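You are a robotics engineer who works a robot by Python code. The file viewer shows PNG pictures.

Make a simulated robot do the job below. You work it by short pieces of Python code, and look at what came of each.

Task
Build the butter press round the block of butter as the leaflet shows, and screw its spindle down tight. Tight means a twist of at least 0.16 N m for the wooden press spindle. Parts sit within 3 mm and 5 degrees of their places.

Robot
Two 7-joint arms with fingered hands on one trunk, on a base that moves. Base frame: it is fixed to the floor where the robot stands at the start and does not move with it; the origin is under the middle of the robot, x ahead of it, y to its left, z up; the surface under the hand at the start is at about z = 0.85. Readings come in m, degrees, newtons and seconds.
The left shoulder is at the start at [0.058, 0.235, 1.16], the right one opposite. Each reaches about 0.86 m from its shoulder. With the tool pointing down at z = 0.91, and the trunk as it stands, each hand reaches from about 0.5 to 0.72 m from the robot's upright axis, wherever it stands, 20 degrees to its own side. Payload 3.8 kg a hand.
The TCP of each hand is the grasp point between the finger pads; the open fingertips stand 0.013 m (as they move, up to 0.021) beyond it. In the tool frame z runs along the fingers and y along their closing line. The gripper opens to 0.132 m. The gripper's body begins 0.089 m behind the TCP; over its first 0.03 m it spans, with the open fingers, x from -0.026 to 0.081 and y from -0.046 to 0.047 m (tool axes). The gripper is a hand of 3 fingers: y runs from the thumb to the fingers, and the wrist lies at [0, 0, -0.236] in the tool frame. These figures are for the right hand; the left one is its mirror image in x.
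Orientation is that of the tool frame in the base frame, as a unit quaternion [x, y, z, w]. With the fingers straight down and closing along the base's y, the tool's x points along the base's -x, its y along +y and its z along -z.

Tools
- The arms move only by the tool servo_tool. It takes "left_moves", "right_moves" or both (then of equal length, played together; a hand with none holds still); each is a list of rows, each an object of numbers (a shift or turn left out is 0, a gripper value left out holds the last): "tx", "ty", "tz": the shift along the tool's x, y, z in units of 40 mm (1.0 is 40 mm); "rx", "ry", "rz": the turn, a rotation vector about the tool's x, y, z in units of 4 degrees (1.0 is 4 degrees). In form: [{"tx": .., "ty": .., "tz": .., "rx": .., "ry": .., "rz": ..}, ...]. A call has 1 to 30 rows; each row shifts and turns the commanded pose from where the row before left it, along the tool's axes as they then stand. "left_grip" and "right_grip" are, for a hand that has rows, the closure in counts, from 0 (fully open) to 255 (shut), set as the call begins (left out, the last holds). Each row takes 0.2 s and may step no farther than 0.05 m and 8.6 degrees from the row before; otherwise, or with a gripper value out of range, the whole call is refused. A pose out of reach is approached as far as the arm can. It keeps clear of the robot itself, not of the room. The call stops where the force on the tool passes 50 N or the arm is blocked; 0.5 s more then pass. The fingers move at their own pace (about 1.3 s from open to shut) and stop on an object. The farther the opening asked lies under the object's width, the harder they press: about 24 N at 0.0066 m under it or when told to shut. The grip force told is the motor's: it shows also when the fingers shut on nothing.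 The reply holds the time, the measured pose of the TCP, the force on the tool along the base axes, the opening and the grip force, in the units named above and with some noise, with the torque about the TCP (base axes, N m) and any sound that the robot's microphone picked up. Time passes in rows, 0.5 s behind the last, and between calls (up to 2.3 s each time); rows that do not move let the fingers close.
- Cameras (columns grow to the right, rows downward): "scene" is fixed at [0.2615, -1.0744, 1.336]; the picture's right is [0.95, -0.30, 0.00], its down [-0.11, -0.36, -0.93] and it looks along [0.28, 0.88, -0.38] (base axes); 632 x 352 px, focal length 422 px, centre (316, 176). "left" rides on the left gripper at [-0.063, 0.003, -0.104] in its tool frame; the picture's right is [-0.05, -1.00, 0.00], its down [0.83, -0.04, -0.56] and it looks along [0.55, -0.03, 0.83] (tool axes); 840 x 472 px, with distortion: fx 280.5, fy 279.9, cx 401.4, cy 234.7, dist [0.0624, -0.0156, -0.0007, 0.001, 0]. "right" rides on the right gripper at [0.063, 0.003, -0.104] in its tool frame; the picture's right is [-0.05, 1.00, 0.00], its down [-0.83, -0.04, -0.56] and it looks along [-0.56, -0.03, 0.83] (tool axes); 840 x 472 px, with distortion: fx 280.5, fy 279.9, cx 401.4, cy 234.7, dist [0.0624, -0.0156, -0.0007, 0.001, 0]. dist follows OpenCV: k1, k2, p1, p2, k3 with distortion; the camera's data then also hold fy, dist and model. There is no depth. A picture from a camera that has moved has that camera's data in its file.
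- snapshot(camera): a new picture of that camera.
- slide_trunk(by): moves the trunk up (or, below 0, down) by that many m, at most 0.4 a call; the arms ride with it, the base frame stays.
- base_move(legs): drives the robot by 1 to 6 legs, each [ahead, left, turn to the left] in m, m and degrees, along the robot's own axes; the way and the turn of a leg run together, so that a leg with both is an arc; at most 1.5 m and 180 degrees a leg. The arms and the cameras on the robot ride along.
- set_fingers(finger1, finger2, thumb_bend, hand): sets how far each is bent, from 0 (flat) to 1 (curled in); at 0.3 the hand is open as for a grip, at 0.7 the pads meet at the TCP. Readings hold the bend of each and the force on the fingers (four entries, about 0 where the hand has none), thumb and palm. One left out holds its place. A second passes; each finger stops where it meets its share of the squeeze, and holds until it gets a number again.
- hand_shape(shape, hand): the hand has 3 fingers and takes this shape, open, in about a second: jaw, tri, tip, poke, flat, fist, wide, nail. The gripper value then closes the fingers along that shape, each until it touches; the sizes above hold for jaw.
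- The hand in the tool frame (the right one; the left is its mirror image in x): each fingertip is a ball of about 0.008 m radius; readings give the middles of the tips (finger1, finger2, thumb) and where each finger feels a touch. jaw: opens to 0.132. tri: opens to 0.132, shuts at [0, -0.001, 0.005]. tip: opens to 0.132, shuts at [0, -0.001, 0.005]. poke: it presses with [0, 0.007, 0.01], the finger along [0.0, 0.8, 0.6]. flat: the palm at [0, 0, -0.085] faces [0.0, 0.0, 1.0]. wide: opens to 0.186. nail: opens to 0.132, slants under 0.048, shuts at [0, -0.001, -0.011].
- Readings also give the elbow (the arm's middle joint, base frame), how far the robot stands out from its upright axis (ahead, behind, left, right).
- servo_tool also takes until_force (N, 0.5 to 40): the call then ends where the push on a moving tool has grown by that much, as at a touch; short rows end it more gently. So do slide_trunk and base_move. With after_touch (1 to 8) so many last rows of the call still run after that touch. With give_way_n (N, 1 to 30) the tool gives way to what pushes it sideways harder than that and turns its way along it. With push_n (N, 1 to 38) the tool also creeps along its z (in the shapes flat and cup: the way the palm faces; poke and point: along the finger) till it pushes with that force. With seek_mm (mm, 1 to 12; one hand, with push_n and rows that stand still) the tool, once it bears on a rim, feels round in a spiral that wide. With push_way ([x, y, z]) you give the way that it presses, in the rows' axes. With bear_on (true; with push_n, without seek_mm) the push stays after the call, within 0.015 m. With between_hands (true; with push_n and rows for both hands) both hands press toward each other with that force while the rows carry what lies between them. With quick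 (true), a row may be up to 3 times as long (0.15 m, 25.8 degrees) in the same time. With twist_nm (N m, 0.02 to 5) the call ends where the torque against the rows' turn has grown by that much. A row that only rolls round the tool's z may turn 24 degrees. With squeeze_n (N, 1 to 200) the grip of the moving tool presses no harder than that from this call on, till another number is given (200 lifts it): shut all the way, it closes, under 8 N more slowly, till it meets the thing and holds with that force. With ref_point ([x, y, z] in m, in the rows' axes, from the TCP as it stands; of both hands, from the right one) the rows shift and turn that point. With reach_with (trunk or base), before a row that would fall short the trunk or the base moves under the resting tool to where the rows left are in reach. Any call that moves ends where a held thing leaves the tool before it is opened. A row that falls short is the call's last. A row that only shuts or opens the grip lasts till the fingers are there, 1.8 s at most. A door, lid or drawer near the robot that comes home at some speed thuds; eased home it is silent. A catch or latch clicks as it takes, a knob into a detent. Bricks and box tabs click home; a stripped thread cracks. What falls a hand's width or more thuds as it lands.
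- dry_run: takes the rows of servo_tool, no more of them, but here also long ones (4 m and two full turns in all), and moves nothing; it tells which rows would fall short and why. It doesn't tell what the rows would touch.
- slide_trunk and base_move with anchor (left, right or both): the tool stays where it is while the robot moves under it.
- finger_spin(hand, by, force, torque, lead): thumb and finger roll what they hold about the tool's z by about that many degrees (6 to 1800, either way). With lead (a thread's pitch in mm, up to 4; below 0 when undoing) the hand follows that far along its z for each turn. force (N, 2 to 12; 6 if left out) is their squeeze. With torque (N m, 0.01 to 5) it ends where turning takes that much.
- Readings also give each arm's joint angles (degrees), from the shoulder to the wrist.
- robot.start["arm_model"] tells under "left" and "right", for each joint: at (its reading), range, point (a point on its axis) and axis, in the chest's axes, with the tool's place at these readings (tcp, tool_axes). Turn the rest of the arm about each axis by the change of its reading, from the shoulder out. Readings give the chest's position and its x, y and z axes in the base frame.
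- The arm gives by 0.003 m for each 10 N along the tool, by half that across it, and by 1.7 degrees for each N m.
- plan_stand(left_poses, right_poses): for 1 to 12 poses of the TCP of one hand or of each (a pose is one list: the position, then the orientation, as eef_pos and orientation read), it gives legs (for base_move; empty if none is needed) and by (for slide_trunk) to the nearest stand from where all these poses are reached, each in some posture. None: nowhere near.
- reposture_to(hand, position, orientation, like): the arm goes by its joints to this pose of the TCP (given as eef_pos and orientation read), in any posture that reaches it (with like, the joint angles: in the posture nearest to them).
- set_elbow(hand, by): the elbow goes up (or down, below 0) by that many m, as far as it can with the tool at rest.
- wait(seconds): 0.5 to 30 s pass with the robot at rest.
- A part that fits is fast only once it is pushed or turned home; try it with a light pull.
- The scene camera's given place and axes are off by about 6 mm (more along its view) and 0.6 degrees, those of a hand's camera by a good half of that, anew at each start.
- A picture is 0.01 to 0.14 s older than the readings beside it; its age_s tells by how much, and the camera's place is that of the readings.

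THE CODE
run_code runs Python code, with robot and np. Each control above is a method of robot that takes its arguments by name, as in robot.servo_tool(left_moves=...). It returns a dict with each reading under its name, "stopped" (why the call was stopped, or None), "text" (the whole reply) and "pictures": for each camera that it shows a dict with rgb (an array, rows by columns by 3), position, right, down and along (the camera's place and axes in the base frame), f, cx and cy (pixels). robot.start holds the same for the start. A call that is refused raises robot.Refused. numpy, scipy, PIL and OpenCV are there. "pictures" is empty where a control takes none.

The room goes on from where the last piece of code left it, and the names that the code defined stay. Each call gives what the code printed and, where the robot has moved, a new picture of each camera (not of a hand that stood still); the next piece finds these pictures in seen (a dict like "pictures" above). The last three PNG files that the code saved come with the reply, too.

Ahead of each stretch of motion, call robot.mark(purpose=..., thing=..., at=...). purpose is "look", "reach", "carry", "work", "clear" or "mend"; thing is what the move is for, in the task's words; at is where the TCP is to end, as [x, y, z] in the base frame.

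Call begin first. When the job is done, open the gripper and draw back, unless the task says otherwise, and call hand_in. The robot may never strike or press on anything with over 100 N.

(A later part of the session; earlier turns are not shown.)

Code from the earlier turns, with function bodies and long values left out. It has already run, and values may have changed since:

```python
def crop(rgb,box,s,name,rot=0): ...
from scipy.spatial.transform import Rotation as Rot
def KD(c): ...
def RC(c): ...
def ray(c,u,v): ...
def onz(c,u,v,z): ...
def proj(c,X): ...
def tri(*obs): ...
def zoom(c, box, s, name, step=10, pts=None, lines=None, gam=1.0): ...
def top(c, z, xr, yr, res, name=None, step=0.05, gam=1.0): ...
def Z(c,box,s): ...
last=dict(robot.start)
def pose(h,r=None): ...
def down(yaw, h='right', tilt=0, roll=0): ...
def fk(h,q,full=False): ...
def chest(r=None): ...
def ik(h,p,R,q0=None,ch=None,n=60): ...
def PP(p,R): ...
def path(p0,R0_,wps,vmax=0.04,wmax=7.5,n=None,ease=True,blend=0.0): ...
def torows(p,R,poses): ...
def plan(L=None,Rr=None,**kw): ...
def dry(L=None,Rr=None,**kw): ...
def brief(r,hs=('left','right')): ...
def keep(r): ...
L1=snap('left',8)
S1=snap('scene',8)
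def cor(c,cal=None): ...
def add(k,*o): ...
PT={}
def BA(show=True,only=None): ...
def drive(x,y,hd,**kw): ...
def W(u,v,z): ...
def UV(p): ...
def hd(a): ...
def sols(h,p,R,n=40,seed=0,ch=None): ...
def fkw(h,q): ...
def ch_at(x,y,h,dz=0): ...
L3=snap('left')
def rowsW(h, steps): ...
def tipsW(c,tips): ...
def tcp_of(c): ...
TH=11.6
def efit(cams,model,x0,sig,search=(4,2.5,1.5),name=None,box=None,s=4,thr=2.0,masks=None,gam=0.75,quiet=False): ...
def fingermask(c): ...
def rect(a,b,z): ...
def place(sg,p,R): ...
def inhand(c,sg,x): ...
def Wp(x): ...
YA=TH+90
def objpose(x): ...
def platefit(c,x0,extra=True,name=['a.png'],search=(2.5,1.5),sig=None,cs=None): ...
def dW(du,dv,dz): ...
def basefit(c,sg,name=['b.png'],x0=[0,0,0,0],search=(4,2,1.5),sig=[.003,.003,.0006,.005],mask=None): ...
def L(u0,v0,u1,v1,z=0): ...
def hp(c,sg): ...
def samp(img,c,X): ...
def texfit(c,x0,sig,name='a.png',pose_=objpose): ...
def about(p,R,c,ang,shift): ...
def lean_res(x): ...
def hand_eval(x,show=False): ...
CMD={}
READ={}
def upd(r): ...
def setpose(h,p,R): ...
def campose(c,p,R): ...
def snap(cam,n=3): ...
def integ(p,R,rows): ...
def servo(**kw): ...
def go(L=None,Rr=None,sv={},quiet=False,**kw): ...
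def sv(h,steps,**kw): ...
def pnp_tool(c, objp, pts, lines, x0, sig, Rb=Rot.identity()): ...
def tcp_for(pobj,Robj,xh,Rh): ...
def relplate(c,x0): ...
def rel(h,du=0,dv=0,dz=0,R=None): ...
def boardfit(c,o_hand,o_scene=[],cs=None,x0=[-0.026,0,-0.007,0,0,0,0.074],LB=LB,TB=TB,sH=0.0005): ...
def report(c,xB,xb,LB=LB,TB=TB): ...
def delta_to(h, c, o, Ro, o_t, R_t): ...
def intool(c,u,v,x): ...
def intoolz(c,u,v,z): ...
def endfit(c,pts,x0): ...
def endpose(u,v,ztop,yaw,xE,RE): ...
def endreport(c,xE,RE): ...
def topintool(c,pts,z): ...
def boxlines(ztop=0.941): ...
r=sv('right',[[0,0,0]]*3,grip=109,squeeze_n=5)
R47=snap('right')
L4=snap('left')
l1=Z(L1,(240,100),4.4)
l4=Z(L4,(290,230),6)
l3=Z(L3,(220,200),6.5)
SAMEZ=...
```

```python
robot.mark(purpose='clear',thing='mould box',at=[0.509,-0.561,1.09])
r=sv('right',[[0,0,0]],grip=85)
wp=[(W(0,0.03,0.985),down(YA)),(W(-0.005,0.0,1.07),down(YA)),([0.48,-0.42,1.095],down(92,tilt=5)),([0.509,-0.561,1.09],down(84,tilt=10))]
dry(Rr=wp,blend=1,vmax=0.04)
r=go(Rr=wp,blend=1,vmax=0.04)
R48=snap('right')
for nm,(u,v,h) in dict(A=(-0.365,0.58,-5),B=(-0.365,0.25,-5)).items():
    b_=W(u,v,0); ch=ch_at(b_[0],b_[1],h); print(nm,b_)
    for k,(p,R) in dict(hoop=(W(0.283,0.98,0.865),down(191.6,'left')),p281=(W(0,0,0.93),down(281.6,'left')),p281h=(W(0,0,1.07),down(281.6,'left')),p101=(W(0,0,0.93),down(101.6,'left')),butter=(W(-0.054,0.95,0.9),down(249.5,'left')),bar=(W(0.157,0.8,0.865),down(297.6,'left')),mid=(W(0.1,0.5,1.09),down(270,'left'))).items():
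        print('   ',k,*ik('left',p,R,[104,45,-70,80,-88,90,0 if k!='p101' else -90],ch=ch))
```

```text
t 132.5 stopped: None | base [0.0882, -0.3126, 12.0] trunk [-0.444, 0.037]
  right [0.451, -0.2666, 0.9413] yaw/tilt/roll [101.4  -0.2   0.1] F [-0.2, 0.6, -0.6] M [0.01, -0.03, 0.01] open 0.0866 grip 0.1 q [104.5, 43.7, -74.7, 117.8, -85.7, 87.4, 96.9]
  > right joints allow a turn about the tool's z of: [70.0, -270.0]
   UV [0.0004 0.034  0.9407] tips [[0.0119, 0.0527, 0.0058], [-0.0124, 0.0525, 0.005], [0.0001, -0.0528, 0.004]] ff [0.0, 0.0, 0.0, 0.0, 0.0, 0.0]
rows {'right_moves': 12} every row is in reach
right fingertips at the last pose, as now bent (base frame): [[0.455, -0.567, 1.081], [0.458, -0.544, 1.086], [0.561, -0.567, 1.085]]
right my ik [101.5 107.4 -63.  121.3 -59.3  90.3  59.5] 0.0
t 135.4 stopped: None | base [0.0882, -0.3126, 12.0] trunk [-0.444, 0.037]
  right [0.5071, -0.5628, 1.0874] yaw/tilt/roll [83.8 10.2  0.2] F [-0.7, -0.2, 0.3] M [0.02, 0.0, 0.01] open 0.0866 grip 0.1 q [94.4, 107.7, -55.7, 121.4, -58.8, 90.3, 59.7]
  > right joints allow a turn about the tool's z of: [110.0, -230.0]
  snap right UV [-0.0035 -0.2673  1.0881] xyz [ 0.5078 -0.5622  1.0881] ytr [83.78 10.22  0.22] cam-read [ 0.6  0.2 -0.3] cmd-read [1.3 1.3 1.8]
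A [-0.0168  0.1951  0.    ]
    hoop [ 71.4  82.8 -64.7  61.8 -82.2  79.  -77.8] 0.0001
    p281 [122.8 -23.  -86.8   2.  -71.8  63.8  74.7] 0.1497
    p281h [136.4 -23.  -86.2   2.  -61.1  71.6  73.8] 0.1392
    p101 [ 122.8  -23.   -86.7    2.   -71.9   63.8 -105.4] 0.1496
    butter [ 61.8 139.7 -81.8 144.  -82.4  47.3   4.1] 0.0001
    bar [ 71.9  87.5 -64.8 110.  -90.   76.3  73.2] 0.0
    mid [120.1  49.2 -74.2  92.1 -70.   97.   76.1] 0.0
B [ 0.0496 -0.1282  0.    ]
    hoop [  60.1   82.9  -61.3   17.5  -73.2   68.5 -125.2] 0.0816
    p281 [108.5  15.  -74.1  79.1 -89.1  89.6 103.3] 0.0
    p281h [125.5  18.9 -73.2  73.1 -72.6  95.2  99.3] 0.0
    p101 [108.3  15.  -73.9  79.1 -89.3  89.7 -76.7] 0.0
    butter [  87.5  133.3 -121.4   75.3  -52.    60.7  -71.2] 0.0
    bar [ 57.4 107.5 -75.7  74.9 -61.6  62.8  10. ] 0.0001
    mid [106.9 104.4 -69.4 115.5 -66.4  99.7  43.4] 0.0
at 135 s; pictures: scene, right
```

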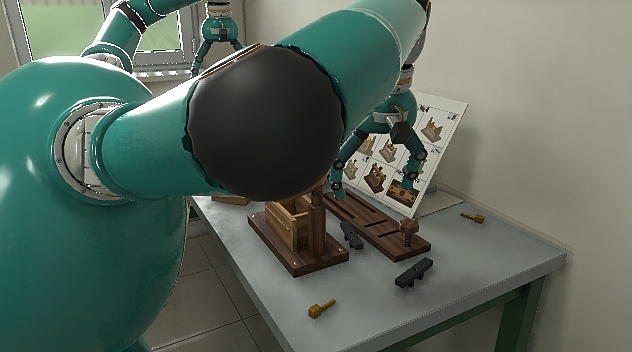

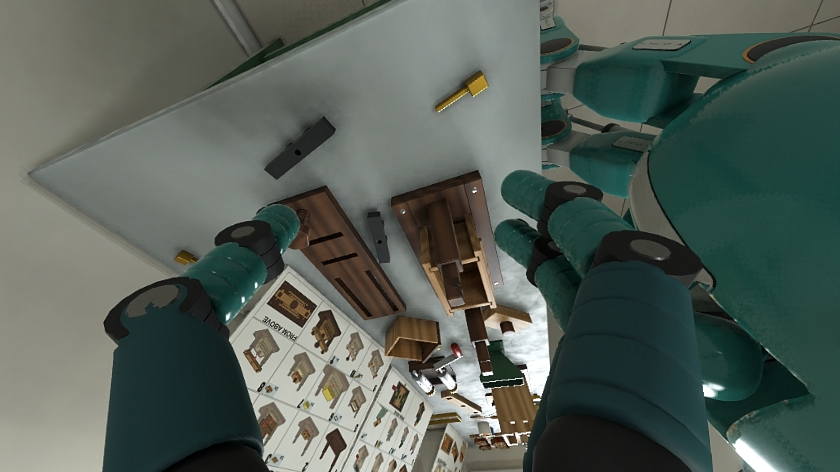

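```python
for nm,(u,v,h) in dict(A=(-0.355,0.74,8),A2=(-0.36,0.78,11.6)).items():
    b_=W(u,v,0); ch=ch_at(b_[0],b_[1],h); print(nm,b_)
    for k,(hh,p,R) in dict(hoop=('left',W(0.283,0.98,0.863),down(191.6,'left')),hoop2=('left',W(0.283,0.98,0.863),down(11.6,'left')),hoopup=('left',W(0.2,0.98,1.08),down(191.6,'left')),butter=('right',W(-0.054,0.95,0.9),down(69.5)),bup=('right',W(-0.02,0.8,1.1),down(69.5))).items():
        print('   ',k,*ik(hh,p,R,[104,45,-70,80,-88,90,(90 if k=='hoop2' else 0) if hh=='left' else 90],ch=ch))
print(UV(onz(cor(S1),165,250,0.0)))
```

```text
A [-0.0391  0.3538  0.    ]
    hoop [ 89.1  51.8 -69.9  59.4 -92.2  84.5 -59.9] 0.0001
    hoop2 [ 89.   51.8 -69.8  59.3 -92.3  84.5 120. ] 0.0001
    hoopup [111.7  70.2 -75.2  82.6 -75.1 100.  -47.6] 0.0
    butter [110.8  -4.4 -75.1  77.7 -92.1  87.7 132.9] 0.0
    bup [126.3  28.7 -66.7  98.2 -67.1  96.1 128.5] 0.0
A2 [-0.0521  0.392   0.    ]
    hoop [ 93.6  39.8 -71.4  49.4 -93.   85.  -60.9] 0.0001
    hoop2 [ 93.5  39.8 -71.1  49.3 -93.2  85.1 119. ] 0.0001
    hoopup [114.2  59.  -75.9  76.4 -75.5  99.7 -46. ] 0.0001
    butter [107.2   6.3 -75.5  90.7 -92.9  88.3 138.3] 0.0002
    bup [123.8  39.4 -66.6 107.  -65.5  96.  129.9] 0.0
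[-0.0882  1.5162  0.    ]
at 135 s; pictures: none, as the robot has not moved
```

```python
import inspect
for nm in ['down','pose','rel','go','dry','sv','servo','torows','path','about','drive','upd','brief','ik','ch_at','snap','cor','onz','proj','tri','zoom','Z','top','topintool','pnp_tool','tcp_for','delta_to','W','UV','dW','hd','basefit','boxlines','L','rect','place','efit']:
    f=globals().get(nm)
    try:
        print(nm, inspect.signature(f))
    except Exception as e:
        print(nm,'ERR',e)
c=snap('scene',1)
from PIL import Image
Image.fromarray(c['rgb']).resize((1264,704),Image.LANCZOS).save('scene_now.png')
```

```text
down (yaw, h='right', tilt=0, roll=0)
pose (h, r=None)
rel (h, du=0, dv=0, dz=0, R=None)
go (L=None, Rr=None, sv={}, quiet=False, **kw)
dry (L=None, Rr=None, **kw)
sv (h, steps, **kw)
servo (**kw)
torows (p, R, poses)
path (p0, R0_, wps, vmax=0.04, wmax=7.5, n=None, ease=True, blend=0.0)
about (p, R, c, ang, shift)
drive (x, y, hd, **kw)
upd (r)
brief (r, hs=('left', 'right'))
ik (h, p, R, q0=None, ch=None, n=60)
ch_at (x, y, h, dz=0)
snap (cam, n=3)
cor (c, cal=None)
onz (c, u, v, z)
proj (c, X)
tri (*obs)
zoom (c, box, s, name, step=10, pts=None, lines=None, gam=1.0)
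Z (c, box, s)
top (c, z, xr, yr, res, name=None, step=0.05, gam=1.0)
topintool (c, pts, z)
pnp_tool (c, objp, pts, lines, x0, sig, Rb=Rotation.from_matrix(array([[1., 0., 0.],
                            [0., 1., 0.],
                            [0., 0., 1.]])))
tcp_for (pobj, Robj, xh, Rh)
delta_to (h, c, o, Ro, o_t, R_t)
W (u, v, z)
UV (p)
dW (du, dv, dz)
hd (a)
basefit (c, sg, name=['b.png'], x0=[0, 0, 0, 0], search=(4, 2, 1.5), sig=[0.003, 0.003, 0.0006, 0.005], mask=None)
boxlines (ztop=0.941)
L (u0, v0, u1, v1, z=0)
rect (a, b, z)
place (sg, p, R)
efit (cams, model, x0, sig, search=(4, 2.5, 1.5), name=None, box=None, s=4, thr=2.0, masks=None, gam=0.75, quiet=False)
at 135 s; pictures: scene_now.png
```

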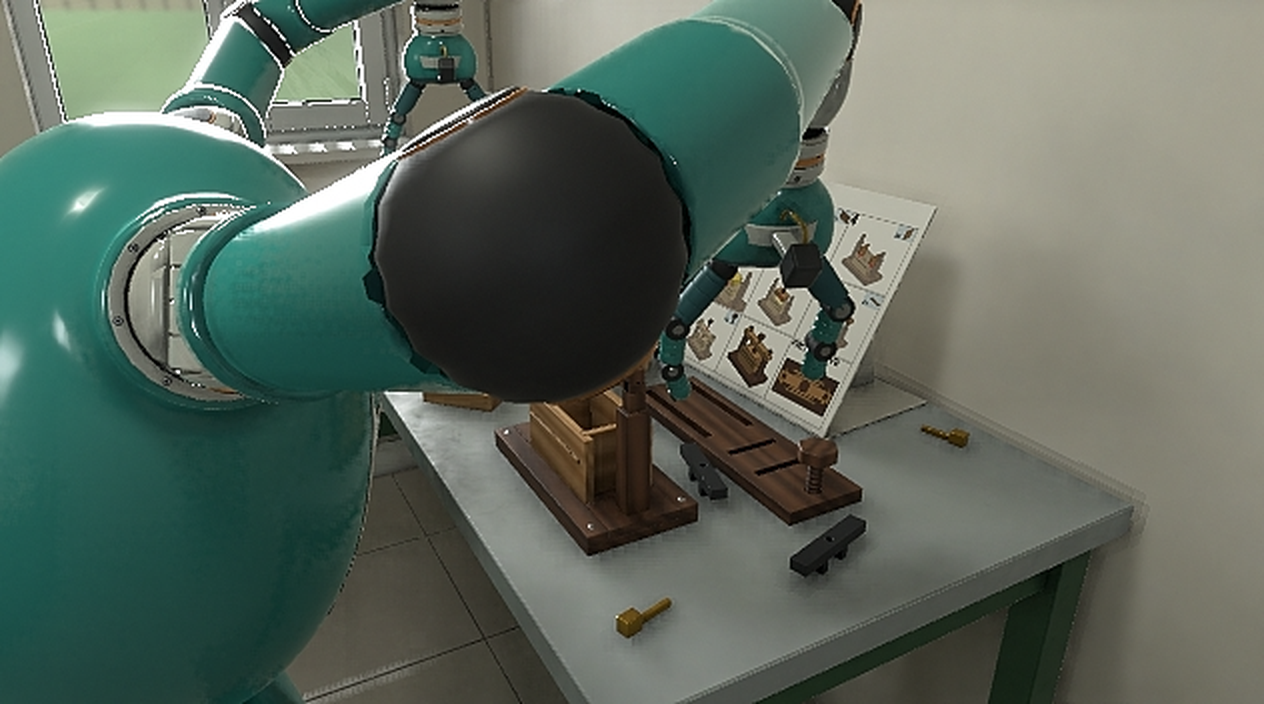

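```python
import dis
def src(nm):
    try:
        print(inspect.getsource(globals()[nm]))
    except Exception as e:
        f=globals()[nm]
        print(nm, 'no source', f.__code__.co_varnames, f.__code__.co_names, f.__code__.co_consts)
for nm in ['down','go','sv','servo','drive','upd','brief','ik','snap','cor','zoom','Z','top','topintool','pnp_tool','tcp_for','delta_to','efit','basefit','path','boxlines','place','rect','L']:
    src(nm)
```

```text
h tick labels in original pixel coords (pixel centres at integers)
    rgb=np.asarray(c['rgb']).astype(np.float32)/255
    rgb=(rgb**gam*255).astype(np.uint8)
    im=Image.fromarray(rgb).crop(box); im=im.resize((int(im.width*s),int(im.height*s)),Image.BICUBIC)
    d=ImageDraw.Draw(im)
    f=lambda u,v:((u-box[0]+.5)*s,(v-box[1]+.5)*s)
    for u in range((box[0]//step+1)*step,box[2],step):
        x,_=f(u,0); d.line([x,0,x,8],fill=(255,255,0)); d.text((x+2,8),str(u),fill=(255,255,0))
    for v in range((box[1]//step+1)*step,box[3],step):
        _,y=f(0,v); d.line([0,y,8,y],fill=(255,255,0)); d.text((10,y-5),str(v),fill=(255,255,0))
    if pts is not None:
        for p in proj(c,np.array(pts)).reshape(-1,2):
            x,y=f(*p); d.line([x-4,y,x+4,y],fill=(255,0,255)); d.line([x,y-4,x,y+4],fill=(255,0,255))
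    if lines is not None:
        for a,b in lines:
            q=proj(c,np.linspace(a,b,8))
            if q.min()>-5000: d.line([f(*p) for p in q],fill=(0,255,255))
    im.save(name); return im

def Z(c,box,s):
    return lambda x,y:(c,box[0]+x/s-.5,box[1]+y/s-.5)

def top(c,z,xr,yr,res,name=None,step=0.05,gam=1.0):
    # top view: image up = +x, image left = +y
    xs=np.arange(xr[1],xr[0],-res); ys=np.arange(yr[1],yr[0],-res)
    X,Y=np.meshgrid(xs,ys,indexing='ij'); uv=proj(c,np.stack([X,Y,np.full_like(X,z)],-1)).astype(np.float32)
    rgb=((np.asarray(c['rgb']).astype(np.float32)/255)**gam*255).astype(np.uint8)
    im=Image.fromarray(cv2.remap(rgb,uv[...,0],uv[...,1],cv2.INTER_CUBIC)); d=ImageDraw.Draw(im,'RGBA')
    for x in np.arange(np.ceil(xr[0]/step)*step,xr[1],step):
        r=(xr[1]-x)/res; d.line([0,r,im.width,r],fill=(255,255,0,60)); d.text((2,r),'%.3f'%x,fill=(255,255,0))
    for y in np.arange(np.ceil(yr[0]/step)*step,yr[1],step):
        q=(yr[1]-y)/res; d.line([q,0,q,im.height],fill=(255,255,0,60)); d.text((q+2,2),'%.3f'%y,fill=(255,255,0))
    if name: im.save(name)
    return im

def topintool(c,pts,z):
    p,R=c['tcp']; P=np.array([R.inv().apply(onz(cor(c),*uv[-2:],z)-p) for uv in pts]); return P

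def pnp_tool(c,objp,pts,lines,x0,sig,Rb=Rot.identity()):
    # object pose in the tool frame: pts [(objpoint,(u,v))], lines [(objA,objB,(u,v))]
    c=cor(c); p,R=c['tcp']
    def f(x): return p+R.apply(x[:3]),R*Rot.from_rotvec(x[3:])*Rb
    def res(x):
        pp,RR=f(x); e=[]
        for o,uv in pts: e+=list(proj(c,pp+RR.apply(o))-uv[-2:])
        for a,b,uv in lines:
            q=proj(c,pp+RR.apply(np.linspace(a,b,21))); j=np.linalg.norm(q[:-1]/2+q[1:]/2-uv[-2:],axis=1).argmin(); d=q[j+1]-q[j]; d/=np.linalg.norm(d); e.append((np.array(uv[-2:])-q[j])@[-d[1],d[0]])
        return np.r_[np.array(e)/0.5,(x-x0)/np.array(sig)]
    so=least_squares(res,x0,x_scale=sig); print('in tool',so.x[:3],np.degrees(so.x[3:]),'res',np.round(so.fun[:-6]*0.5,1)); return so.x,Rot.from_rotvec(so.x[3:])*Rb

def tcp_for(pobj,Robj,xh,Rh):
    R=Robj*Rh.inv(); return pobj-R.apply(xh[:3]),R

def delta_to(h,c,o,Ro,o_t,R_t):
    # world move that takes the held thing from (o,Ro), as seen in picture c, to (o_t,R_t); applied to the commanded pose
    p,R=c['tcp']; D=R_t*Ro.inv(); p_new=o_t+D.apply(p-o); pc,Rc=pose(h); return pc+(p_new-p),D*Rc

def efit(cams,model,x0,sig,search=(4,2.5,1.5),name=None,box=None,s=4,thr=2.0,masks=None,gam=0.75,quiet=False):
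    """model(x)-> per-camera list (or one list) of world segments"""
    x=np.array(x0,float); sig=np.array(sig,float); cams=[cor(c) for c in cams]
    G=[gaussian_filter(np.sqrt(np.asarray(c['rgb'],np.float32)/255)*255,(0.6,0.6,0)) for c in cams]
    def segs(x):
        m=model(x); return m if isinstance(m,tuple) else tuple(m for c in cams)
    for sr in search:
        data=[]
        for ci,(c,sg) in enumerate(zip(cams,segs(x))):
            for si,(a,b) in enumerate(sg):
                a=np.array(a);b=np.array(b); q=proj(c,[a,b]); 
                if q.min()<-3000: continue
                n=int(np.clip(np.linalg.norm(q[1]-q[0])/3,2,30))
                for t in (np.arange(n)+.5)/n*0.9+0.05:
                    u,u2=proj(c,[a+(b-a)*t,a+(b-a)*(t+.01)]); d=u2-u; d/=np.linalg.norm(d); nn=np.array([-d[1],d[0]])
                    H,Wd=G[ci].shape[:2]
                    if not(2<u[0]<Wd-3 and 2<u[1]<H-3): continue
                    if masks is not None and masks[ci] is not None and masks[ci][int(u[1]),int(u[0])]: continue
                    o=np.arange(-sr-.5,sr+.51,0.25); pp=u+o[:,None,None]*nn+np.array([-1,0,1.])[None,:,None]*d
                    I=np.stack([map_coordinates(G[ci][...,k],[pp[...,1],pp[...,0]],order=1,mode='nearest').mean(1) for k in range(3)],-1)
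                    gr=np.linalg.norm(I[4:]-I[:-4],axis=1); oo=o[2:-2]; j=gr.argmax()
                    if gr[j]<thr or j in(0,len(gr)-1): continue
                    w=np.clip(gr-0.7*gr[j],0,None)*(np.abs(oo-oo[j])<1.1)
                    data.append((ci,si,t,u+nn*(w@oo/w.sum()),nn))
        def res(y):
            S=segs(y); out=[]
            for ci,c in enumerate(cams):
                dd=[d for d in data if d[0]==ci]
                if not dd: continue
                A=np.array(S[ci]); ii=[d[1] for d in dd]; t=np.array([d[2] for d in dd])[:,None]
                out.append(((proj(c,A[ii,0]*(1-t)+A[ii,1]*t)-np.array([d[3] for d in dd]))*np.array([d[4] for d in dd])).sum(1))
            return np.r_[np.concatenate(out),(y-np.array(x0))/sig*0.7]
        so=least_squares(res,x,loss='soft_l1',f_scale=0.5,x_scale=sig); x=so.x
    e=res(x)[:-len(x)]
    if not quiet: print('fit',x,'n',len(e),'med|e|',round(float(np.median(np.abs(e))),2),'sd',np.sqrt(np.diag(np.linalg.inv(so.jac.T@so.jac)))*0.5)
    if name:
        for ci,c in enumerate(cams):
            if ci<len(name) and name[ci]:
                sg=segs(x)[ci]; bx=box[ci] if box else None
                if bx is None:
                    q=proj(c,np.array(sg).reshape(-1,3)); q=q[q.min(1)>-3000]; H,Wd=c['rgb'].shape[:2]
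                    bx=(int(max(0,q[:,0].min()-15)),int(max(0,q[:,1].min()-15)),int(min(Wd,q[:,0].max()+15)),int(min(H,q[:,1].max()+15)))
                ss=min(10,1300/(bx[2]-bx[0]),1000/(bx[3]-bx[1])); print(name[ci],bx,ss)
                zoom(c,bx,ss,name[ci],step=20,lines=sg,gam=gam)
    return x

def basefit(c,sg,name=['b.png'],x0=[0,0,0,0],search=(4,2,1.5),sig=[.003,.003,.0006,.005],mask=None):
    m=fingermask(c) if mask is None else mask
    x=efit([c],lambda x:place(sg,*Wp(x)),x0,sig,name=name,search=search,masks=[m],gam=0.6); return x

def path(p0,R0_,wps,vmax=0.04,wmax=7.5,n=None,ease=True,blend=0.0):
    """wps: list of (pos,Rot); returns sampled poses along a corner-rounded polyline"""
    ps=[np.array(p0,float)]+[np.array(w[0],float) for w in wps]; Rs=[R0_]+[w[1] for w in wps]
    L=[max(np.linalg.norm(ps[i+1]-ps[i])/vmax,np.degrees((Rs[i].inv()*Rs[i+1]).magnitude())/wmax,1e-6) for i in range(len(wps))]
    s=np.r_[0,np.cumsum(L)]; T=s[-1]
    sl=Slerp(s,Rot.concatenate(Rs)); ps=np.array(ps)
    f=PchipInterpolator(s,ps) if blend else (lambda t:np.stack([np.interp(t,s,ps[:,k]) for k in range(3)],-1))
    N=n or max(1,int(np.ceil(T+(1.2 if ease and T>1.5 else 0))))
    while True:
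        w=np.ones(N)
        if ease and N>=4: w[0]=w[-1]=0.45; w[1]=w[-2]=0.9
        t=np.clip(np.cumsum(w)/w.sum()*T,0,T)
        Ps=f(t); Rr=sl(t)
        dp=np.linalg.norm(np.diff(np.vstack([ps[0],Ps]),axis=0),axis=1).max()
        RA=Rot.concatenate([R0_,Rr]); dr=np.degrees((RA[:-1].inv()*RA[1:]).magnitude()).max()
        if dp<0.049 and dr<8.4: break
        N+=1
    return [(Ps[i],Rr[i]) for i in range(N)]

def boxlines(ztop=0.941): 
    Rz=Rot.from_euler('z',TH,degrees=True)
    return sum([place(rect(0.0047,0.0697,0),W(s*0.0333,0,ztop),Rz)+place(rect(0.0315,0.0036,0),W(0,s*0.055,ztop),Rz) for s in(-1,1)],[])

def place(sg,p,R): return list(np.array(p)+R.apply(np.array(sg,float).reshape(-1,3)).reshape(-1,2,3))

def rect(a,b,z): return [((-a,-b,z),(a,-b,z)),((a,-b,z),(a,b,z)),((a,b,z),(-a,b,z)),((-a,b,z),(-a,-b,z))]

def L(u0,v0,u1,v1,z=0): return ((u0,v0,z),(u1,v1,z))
at 135 s; pictures: none, as the robot has not moved
```

```python
print(last['robot x, y, heading'], pose('left')[0], pose('right')[0])
robot.mark(purpose='reach',thing='brass hoop',at=[float(x) for x in W(0.283,0.98,0.864)])
r=drive(-0.0391,0.3538,8.0)
cL=snap('left',3); cR=snap('right',3); cS=snap('scene',1)
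Image.fromarray(np.asarray(cL['rgb'])).save('l.png'); Image.fromarray(np.asarray(cR['rgb'])).save('r.png')
```

```text
[0.0882, -0.3126, 12.0] [0.3677 0.0792 1.1492] [ 0.5084 -0.5615  1.0892]
t 141.7 stopped: None | base [-0.0371, 0.3443, 8.5] trunk [-0.445, 0.037]
  left [0.2621, 0.7224, 1.1491] yaw/tilt/roll [83.8  7.8 -0.2] F [0.3, -0.8, 0.4] M [0.01, 0.02, 0.03] open 0.1319 grip 0.1 q [119.3, 96.5, -67.1, 119.5, -63.5, 111.1, -141.3]
  right [0.3642, 0.0748, 1.0867] yaw/tilt/roll [80.3 10.1  0.2] F [0.4, -0.3, 1.1] M [-0.02, -0.02, 0.01] open 0.0866 grip 0.0 q [94.5, 107.7, -55.6, 121.5, -58.9, 90.4, 59.8]
[0.438, 0.28, 0.587, 0.615] [-0.0267, 0.3471, 1.1488]
  snap left UV [0.0141 1.0406 1.1485] xyz [0.262  0.7225 1.1485] ytr [83.73  7.83 -0.2 ] cam-read [-0.2  0.2 -1.7] cmd-read 
  snap right UV [-0.0106  0.1244  1.0882] xyz [ 0.422  -0.1799  1.0882] ytr [80.41 10.13  0.13] cam-read [ 0.4 -1.   2.5] cmd-read [ 144.2 -636.3    2.5]
at 142 s; pictures: scene, right, left, l.png, r.png
```

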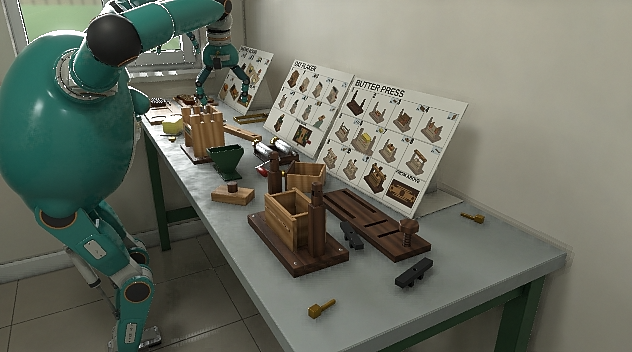

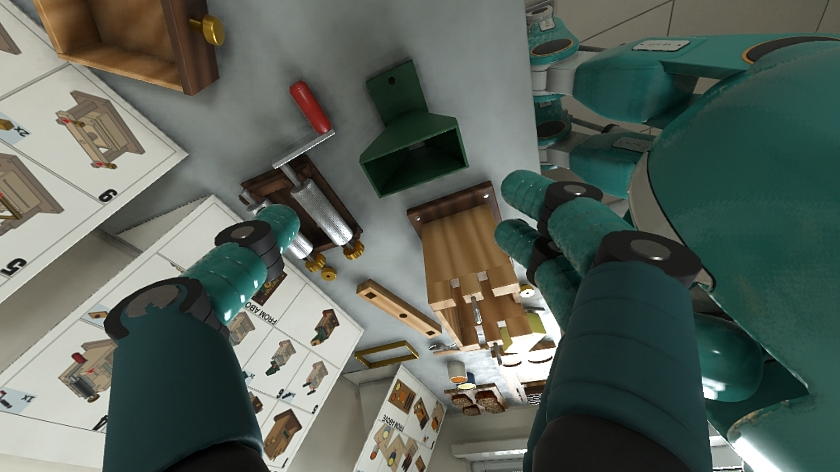

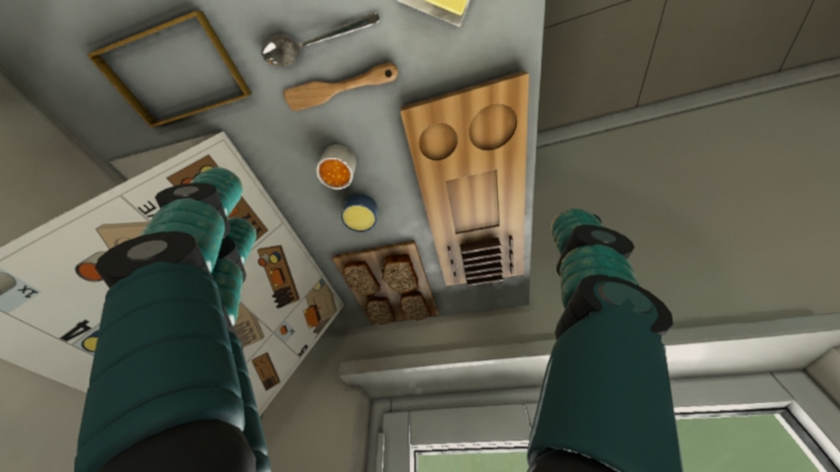

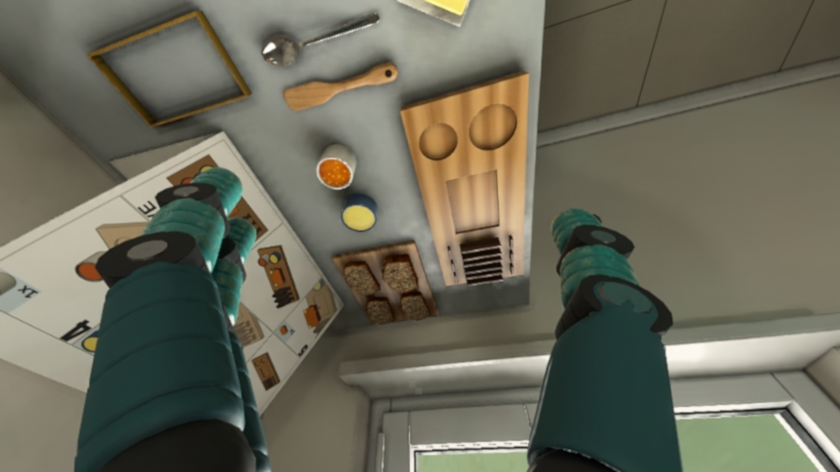

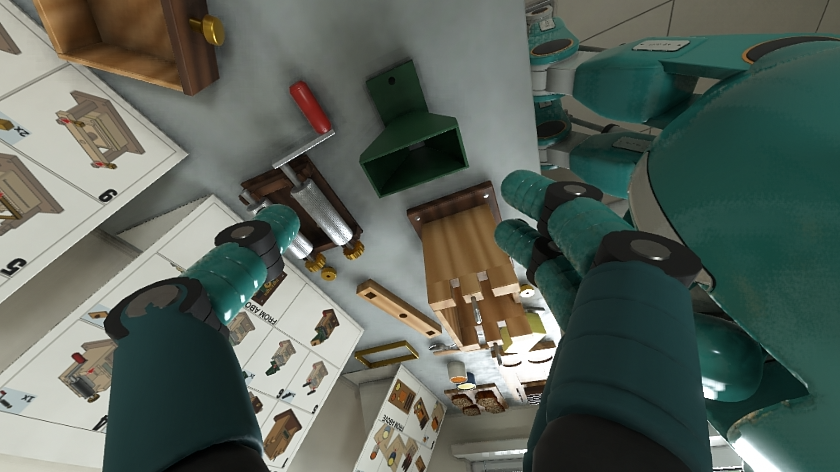

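```python
CMD.clear()
for h in('left','right'): setpose(h,*READ[h])
_drive=drive
def drive(x,y,h,**kw):
    r=_drive(x,y,h,**kw); CMD.clear()
    for hh in('left','right'): setpose(hh,*READ[hh])
    return r
cL=snap('left',3); cR=snap('right',3)
cLA,cRA=cL,cR
zoom(cor(cL),(70,0,270,140),6,'a.png',step=20,gam=0.7)
zoom(cor(cR),(340,270,460,380),9,'b.png',step=20,gam=0.7)
```

```text
snap left UV [0.0141 1.0406 1.1485] xyz [0.262  0.7225 1.1485] ytr [83.73  7.83 -0.2 ] cam-read [-0.2  0.2 -1.7] cmd-read 
  snap right UV [-0.0159  0.3853  1.0875] xyz [0.3643 0.0745 1.0875] ytr [80.41 10.13  0.13] cam-read [ 0.4 -1.   2.5] cmd-read
at 142 s; pictures: a.png, b.png
```

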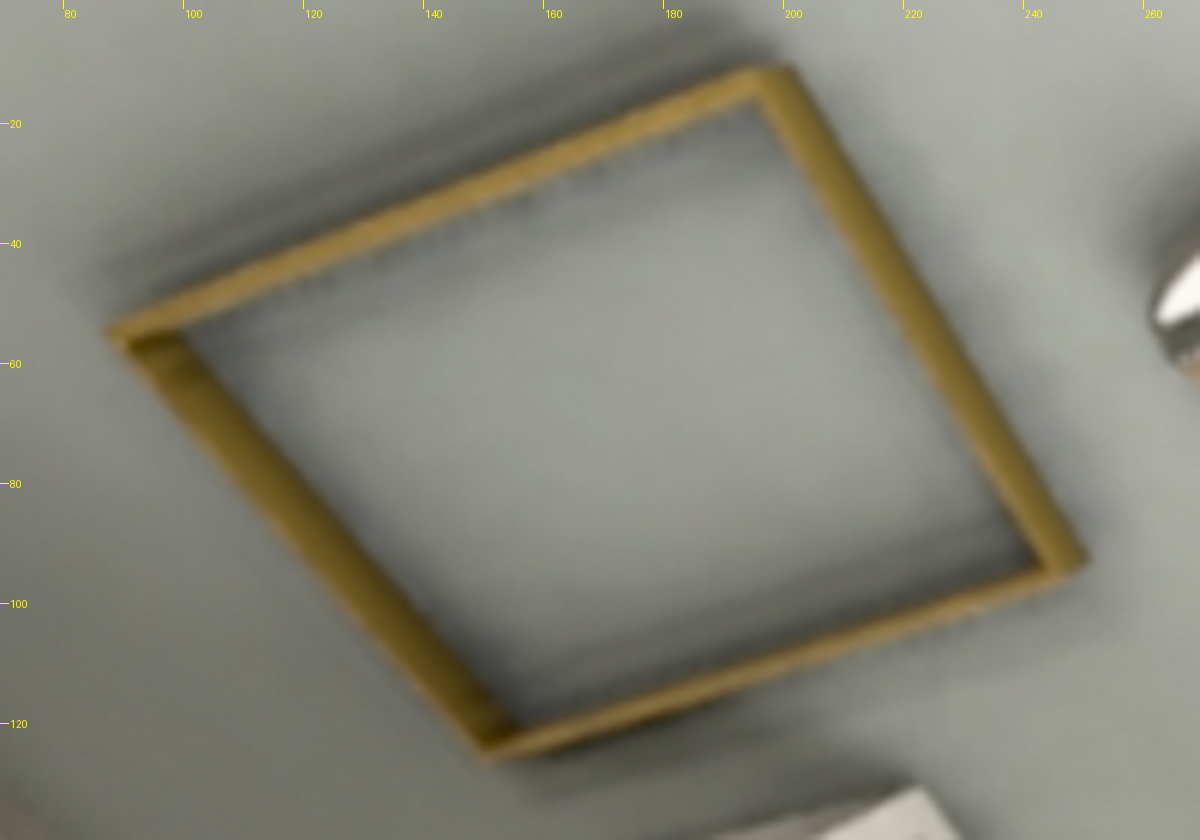

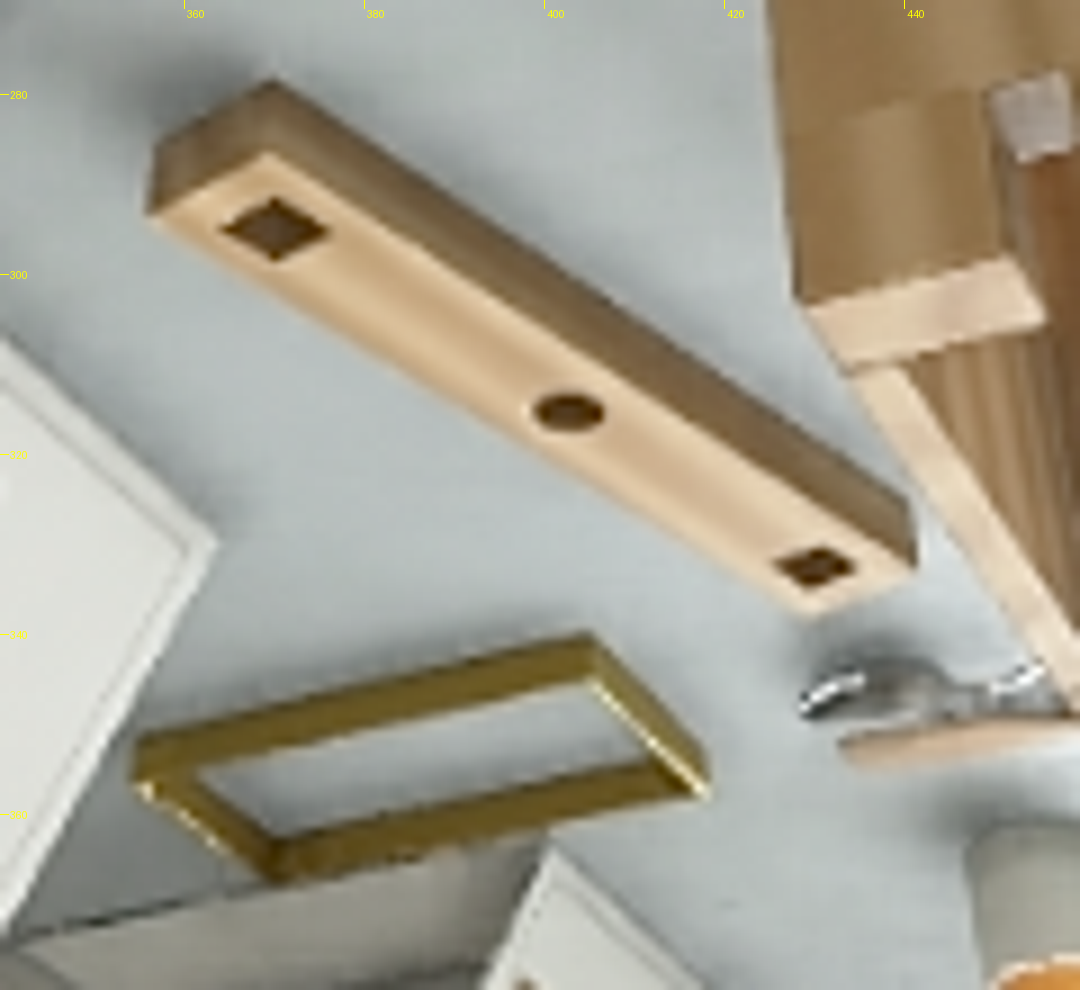

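```python
Rz_=lambda a:Rot.from_euler('z',a,degrees=True)
def hoopsil(c,p,R,a,b,t,h):
    # hoop frame: origin at the bottom centre, x long; silhouette edges as seen by c
    q=R.inv().apply(np.array(cor(c)['position'])-p); sg=[]
    for ax in(0,1):
        for s in(-1,1):
            o,l=(a,b) if ax==0 else (b,a)
            mk=lambda d,ll,z:((s*d,-ll,z),(s*d,ll,z)) if ax==0 else ((-ll,s*d,z),(ll,s*d,z))
            sg.append(mk(o,l,0) if s*q[ax]>o else mk(o,l,h))
            sg.append(mk(o-t,(l-t)*0.85,0) if s*q[ax]<o-t else mk(o-t,(l-t)*0.85,h))
    return place(sg,p,R)
m=lambda x:(hoopsil(cL,W(x[0],x[1],0.85),Rz_(TH+x[2]),*x[3:]),)
xh=efit([cL],m,[0.283,0.980,0,0.0735,0.0425,0.003,0.012],[.01,.01,3,.003,.003,.001,.002],search=(5,2.5,1.5),name=['a.png'])
m2=lambda x:(hoopsil(cR,W(x[0],x[1],0.85),Rz_(TH+x[2]),*x[3:]),)
xh2=efit([cR],m2,xh,[.01,.01,3,.001,.001,.0003,.002],search=(2,1.5),name=['b.png'])
```

```text
fit [ 0.283   0.9783  1.2321  0.0711  0.0401 -0.0015  0.0158] n 221 med|e| 0.19 sd [0.0001 0.     0.0689 0.0001 0.0001 0.0001 0.0003]
a.png (71, 0, 265, 139) 6.701030927835052
fit [ 0.2823  0.9759  1.202   0.0708  0.0397 -0.0015  0.0147] n 78 med|e| 0.12 sd [0.0005 0.0005 0.5761 0.0005 0.0004 0.0002 0.0004]
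b.png (340, 324, 432, 382) 10
at 142 s; pictures: a.png, b.png
```

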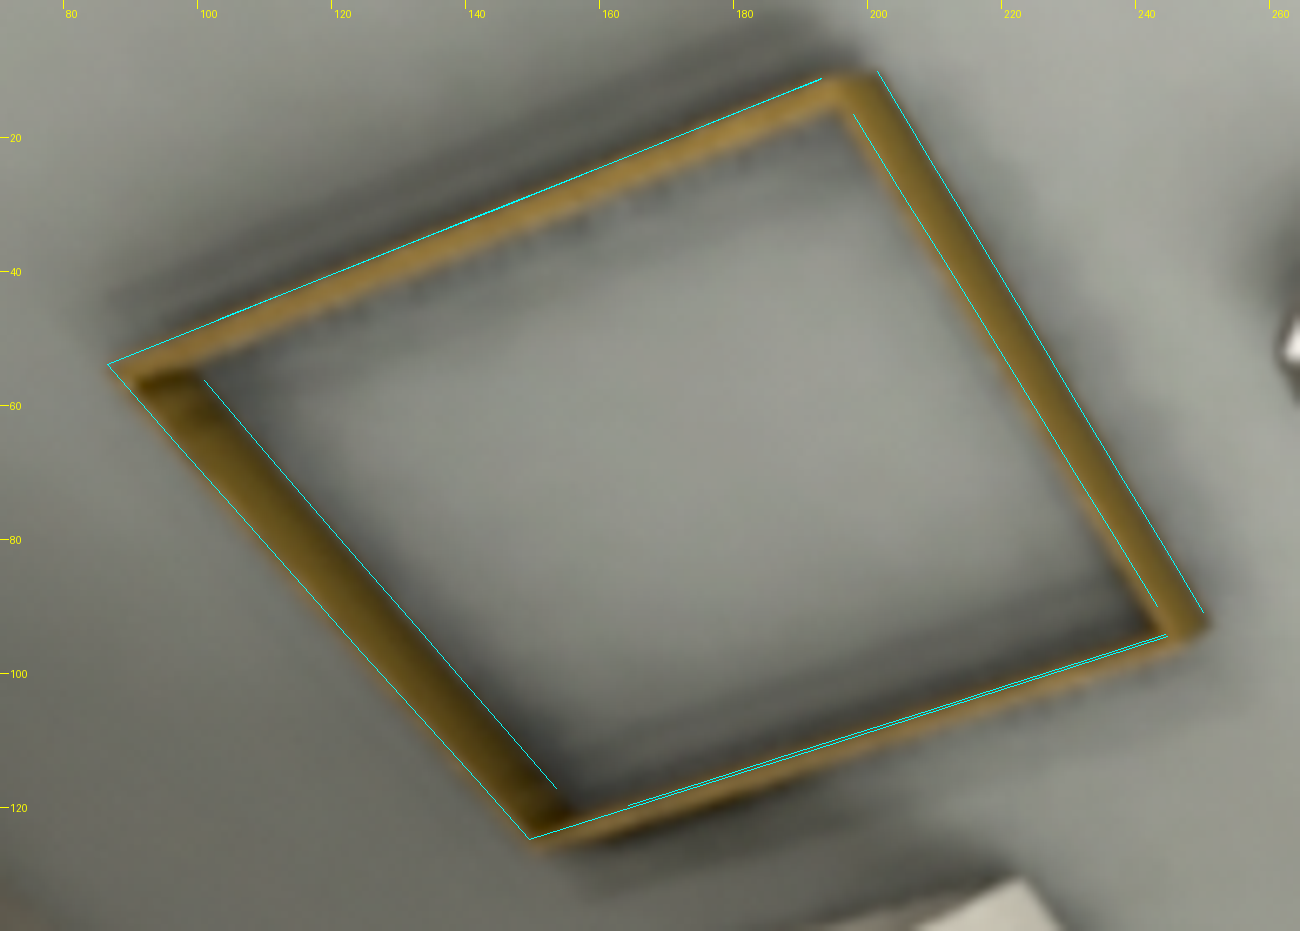

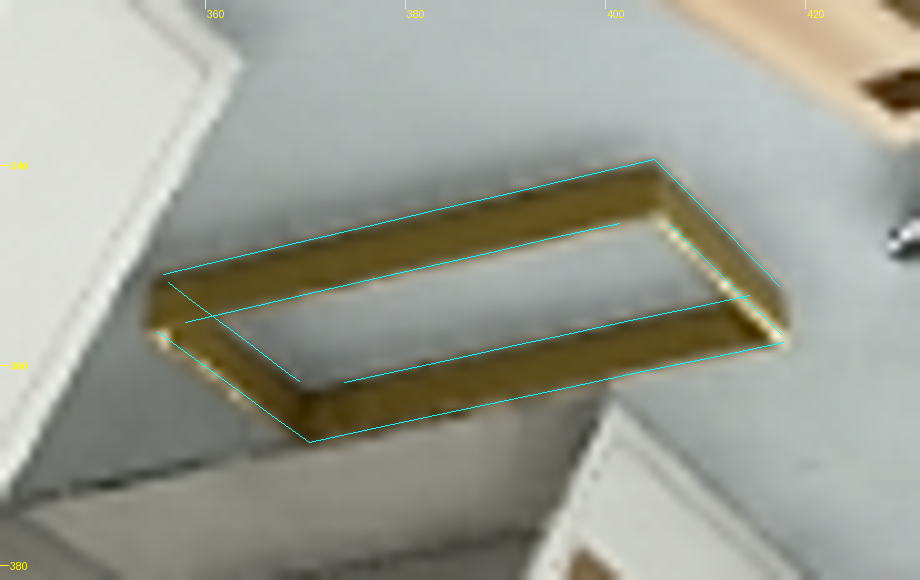

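```python
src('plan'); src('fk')
RH=down(192.8,'left')
pH=W(0.283,0.979,0.97)
pl,Rl=pose('left')
Lw=[(W(0.12,1.0,1.11),down(150,'left',4)),(W(0.25,0.98,1.02),down(188,'left')),(pH,RH)]
dry(L=Lw,blend=1)
pr,Rr0=pose('right')
Rw=[(np.array([0.26,0.40,1.12]),down(75,'right',5)),(np.array([0.214,0.60,1.04]),down(69.5,'right'))]
dry(L=Lw,Rr=Rw,blend=1)
print(last['left_elbow'] if 'left_elbow' in last else [k for k in last])
```

```text
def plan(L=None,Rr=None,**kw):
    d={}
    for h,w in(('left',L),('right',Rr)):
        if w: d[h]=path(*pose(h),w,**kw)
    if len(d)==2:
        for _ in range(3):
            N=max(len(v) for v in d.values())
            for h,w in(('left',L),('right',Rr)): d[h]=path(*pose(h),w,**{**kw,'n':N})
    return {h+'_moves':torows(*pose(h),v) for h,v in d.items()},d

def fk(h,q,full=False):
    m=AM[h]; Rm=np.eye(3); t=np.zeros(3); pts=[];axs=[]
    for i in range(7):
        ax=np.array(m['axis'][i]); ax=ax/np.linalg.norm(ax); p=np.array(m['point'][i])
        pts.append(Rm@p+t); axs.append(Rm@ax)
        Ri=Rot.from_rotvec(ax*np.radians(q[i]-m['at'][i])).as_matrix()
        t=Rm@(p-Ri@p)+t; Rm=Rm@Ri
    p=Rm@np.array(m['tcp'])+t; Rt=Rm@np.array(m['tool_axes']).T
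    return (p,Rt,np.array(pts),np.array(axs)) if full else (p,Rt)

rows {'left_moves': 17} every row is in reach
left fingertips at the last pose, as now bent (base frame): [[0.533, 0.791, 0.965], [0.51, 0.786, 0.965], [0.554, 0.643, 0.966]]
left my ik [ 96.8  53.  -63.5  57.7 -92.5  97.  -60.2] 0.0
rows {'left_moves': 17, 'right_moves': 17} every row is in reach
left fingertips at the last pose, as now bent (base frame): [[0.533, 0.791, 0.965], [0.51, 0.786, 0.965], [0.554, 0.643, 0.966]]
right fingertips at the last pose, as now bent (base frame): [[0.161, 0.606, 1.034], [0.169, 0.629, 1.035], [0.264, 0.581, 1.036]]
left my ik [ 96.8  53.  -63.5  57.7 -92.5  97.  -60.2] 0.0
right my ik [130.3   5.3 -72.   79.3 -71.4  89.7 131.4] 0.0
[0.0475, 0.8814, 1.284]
at 142 s; pictures: scene
```

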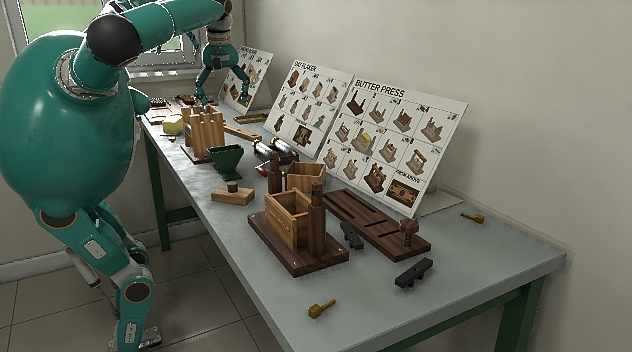

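```python
def links(h,q,ch=None):
    cp,cR=ch or chest(); p,Rt,pts,axs=fk(h,q,True)
    P=np.array([pts[1],pts[3],pts[5],pts[6],p-0.09*Rt[:,2],p]); return P@cR.T+cp
def chain(h,poses,ch=None,q=None):
    out=[]
    for p,R in poses:
        q,e=ik(h,p,R,q,ch); out.append((q,e))
    return out
def dense(P): return np.vstack([np.linspace(P[i],P[i+1],12) for i in range(len(P)-1)])
def armdist(ql,qr,ch=None):
    A=dense(links('left',ql,ch)); B=dense(links('right',qr,ch)); D=np.linalg.norm(A[:,None]-B[None],axis=2); i,j=np.unravel_index(D.argmin(),D.shape); return round(D.min(),3),A[i],B[j]
rows,d=plan(Lw,Rw,blend=1)
CL=chain('left',d['left']); CR=chain('right',d['right'])
for (ql,_),(qr,_) in list(zip(CL,CR))[::2]: print(armdist(ql,qr))
print(links('left',CL[-1][0])); print(links('right',CR[-1][0]))
ql,_=ik('left',W(0.283,0.979,0.864),RH,CL[-1][0]); qr,_=ik('right',[0.214,0.62,0.90],down(69.5),CR[-1][0]); print(ql,qr,armdist(ql,qr))
print(links('left',ql)); print(links('right',qr))
```

```text
(np.float64(0.47), array([-0.0175,  0.5849,  1.1664]), array([0.0525, 0.12  , 1.1581]))
(np.float64(0.469), array([-0.0175,  0.5848,  1.1668]), array([0.0527, 0.1207, 1.1604]))
(np.float64(0.469), array([-0.0175,  0.5849,  1.1664]), array([0.0525, 0.1215, 1.163 ]))
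(np.float64(0.415), array([0.3311, 0.7045, 1.1439]), array([0.2906, 0.2926, 1.1188]))
(np.float64(0.356), array([0.3637, 0.7033, 1.1308]), array([0.2712, 0.3594, 1.1197]))
(np.float64(0.315), array([-0.001 ,  0.6089,  1.172 ]), array([0.2523, 0.4224, 1.1667]))
(np.float64(0.254), array([0.0407, 0.6503, 1.1811]), array([0.2357, 0.4885, 1.1728]))
(np.float64(0.181), array([0.0938, 0.6819, 1.178 ]), array([0.2218, 0.5546, 1.1728]))
(np.float64(0.124), array([0.1505, 0.7065, 1.1667]), array([0.2138, 0.6   , 1.1629]))
[[-0.0174  0.5873  1.1585]
 [ 0.2464  0.7746  1.1713]
 [ 0.5376  0.716   1.2063]
 [ 0.5376  0.716   1.1513]
 [ 0.5376  0.716   1.06  ]
 [ 0.5376  0.716   0.97  ]]
[[0.0505 0.123  1.1696]
 [0.2939 0.3121 1.2685]
 [0.2137 0.6001 1.276 ]
 [0.2138 0.6    1.221 ]
 [0.2138 0.6    1.1297]
 [0.214  0.5998 1.0397]]
[  85.    48.5  -58.3   56.9 -100.9   89.9  -60.9] [117.2  -3.4 -81.   76.3 -84.3  81.1 132.1] (np.float64(0.107), array([0.1484, 0.705 , 1.1238]), array([0.2138, 0.62  , 1.1263]))
[[-0.0186  0.5884  1.1546]
 [ 0.2439  0.7717  1.1062]
 [ 0.5377  0.7163  1.1002]
 [ 0.5378  0.7162  1.0452]
 [ 0.5378  0.7163  0.9538]
 [ 0.5378  0.7163  0.8638]]
[[0.0521 0.1221 1.1653]
 [0.2952 0.3354 1.1793]
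 [0.2138 0.62   1.1363]
 [0.2139 0.62   1.0814]
 [0.2138 0.6201 0.99  ]
 [0.2139 0.6201 0.9   ]]
at 142 s; pictures: none, as the robot has not moved
```

```python
robot.mark(purpose='reach',thing='brass hoop',at=[float(x) for x in W(0.278,0.979,0.864)])
pH=W(0.278,0.979,0.945)
Lw=[(W(0.12,1.0,1.11),down(150,'left',4)),(W(0.245,0.98,1.02),down(188,'left')),(pH,RH)]
r=go(L=Lw,blend=1,sv=dict(left_grip=58))
c=snap('left',3); cH1=c
xh=[0.283,0.979,1.2,0.0735,0.0425,0.003,0.012]
zoom(cor(c),(0,0,840,472),1.6,'a.png',step=50,lines=hoopsil(c,W(xh[0],xh[1],0.85),Rz_(TH+xh[2]),*xh[3:]),gam=0.8)
print(r['left_fingertips'])
```

```text
t 145.7 stopped: None | base [-0.0371, 0.3444, 8.5] trunk [-0.445, 0.037]
  left [0.5349, 0.7161, 0.9443] yaw/tilt/roll [-167.1    0.2    0.1] F [0.6, -0.1, -0.1] M [0.02, -0.01, 0.0] open 0.1013 grip 0.0 q [103.6, 55.7, -84.1, 59.9, -78.7, 85.9, -59.7]
  > left joints allow a turn about the tool's z of: [110.0, -230.0]
  snap left UV [0.2795 0.9791 0.9446] xyz [0.5343 0.7156 0.9446] ytr [-167.13    0.24    0.14] cam-read [-0.2 -1.   0.7] cmd-read [-1.4 -0.6  0.5]
[[-0.0118, 0.0588, 0.0063], [0.0121, 0.059, 0.0061], [-0.0001, -0.06, 0.0044]]
at 146 s; pictures: scene, left, a.png
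```

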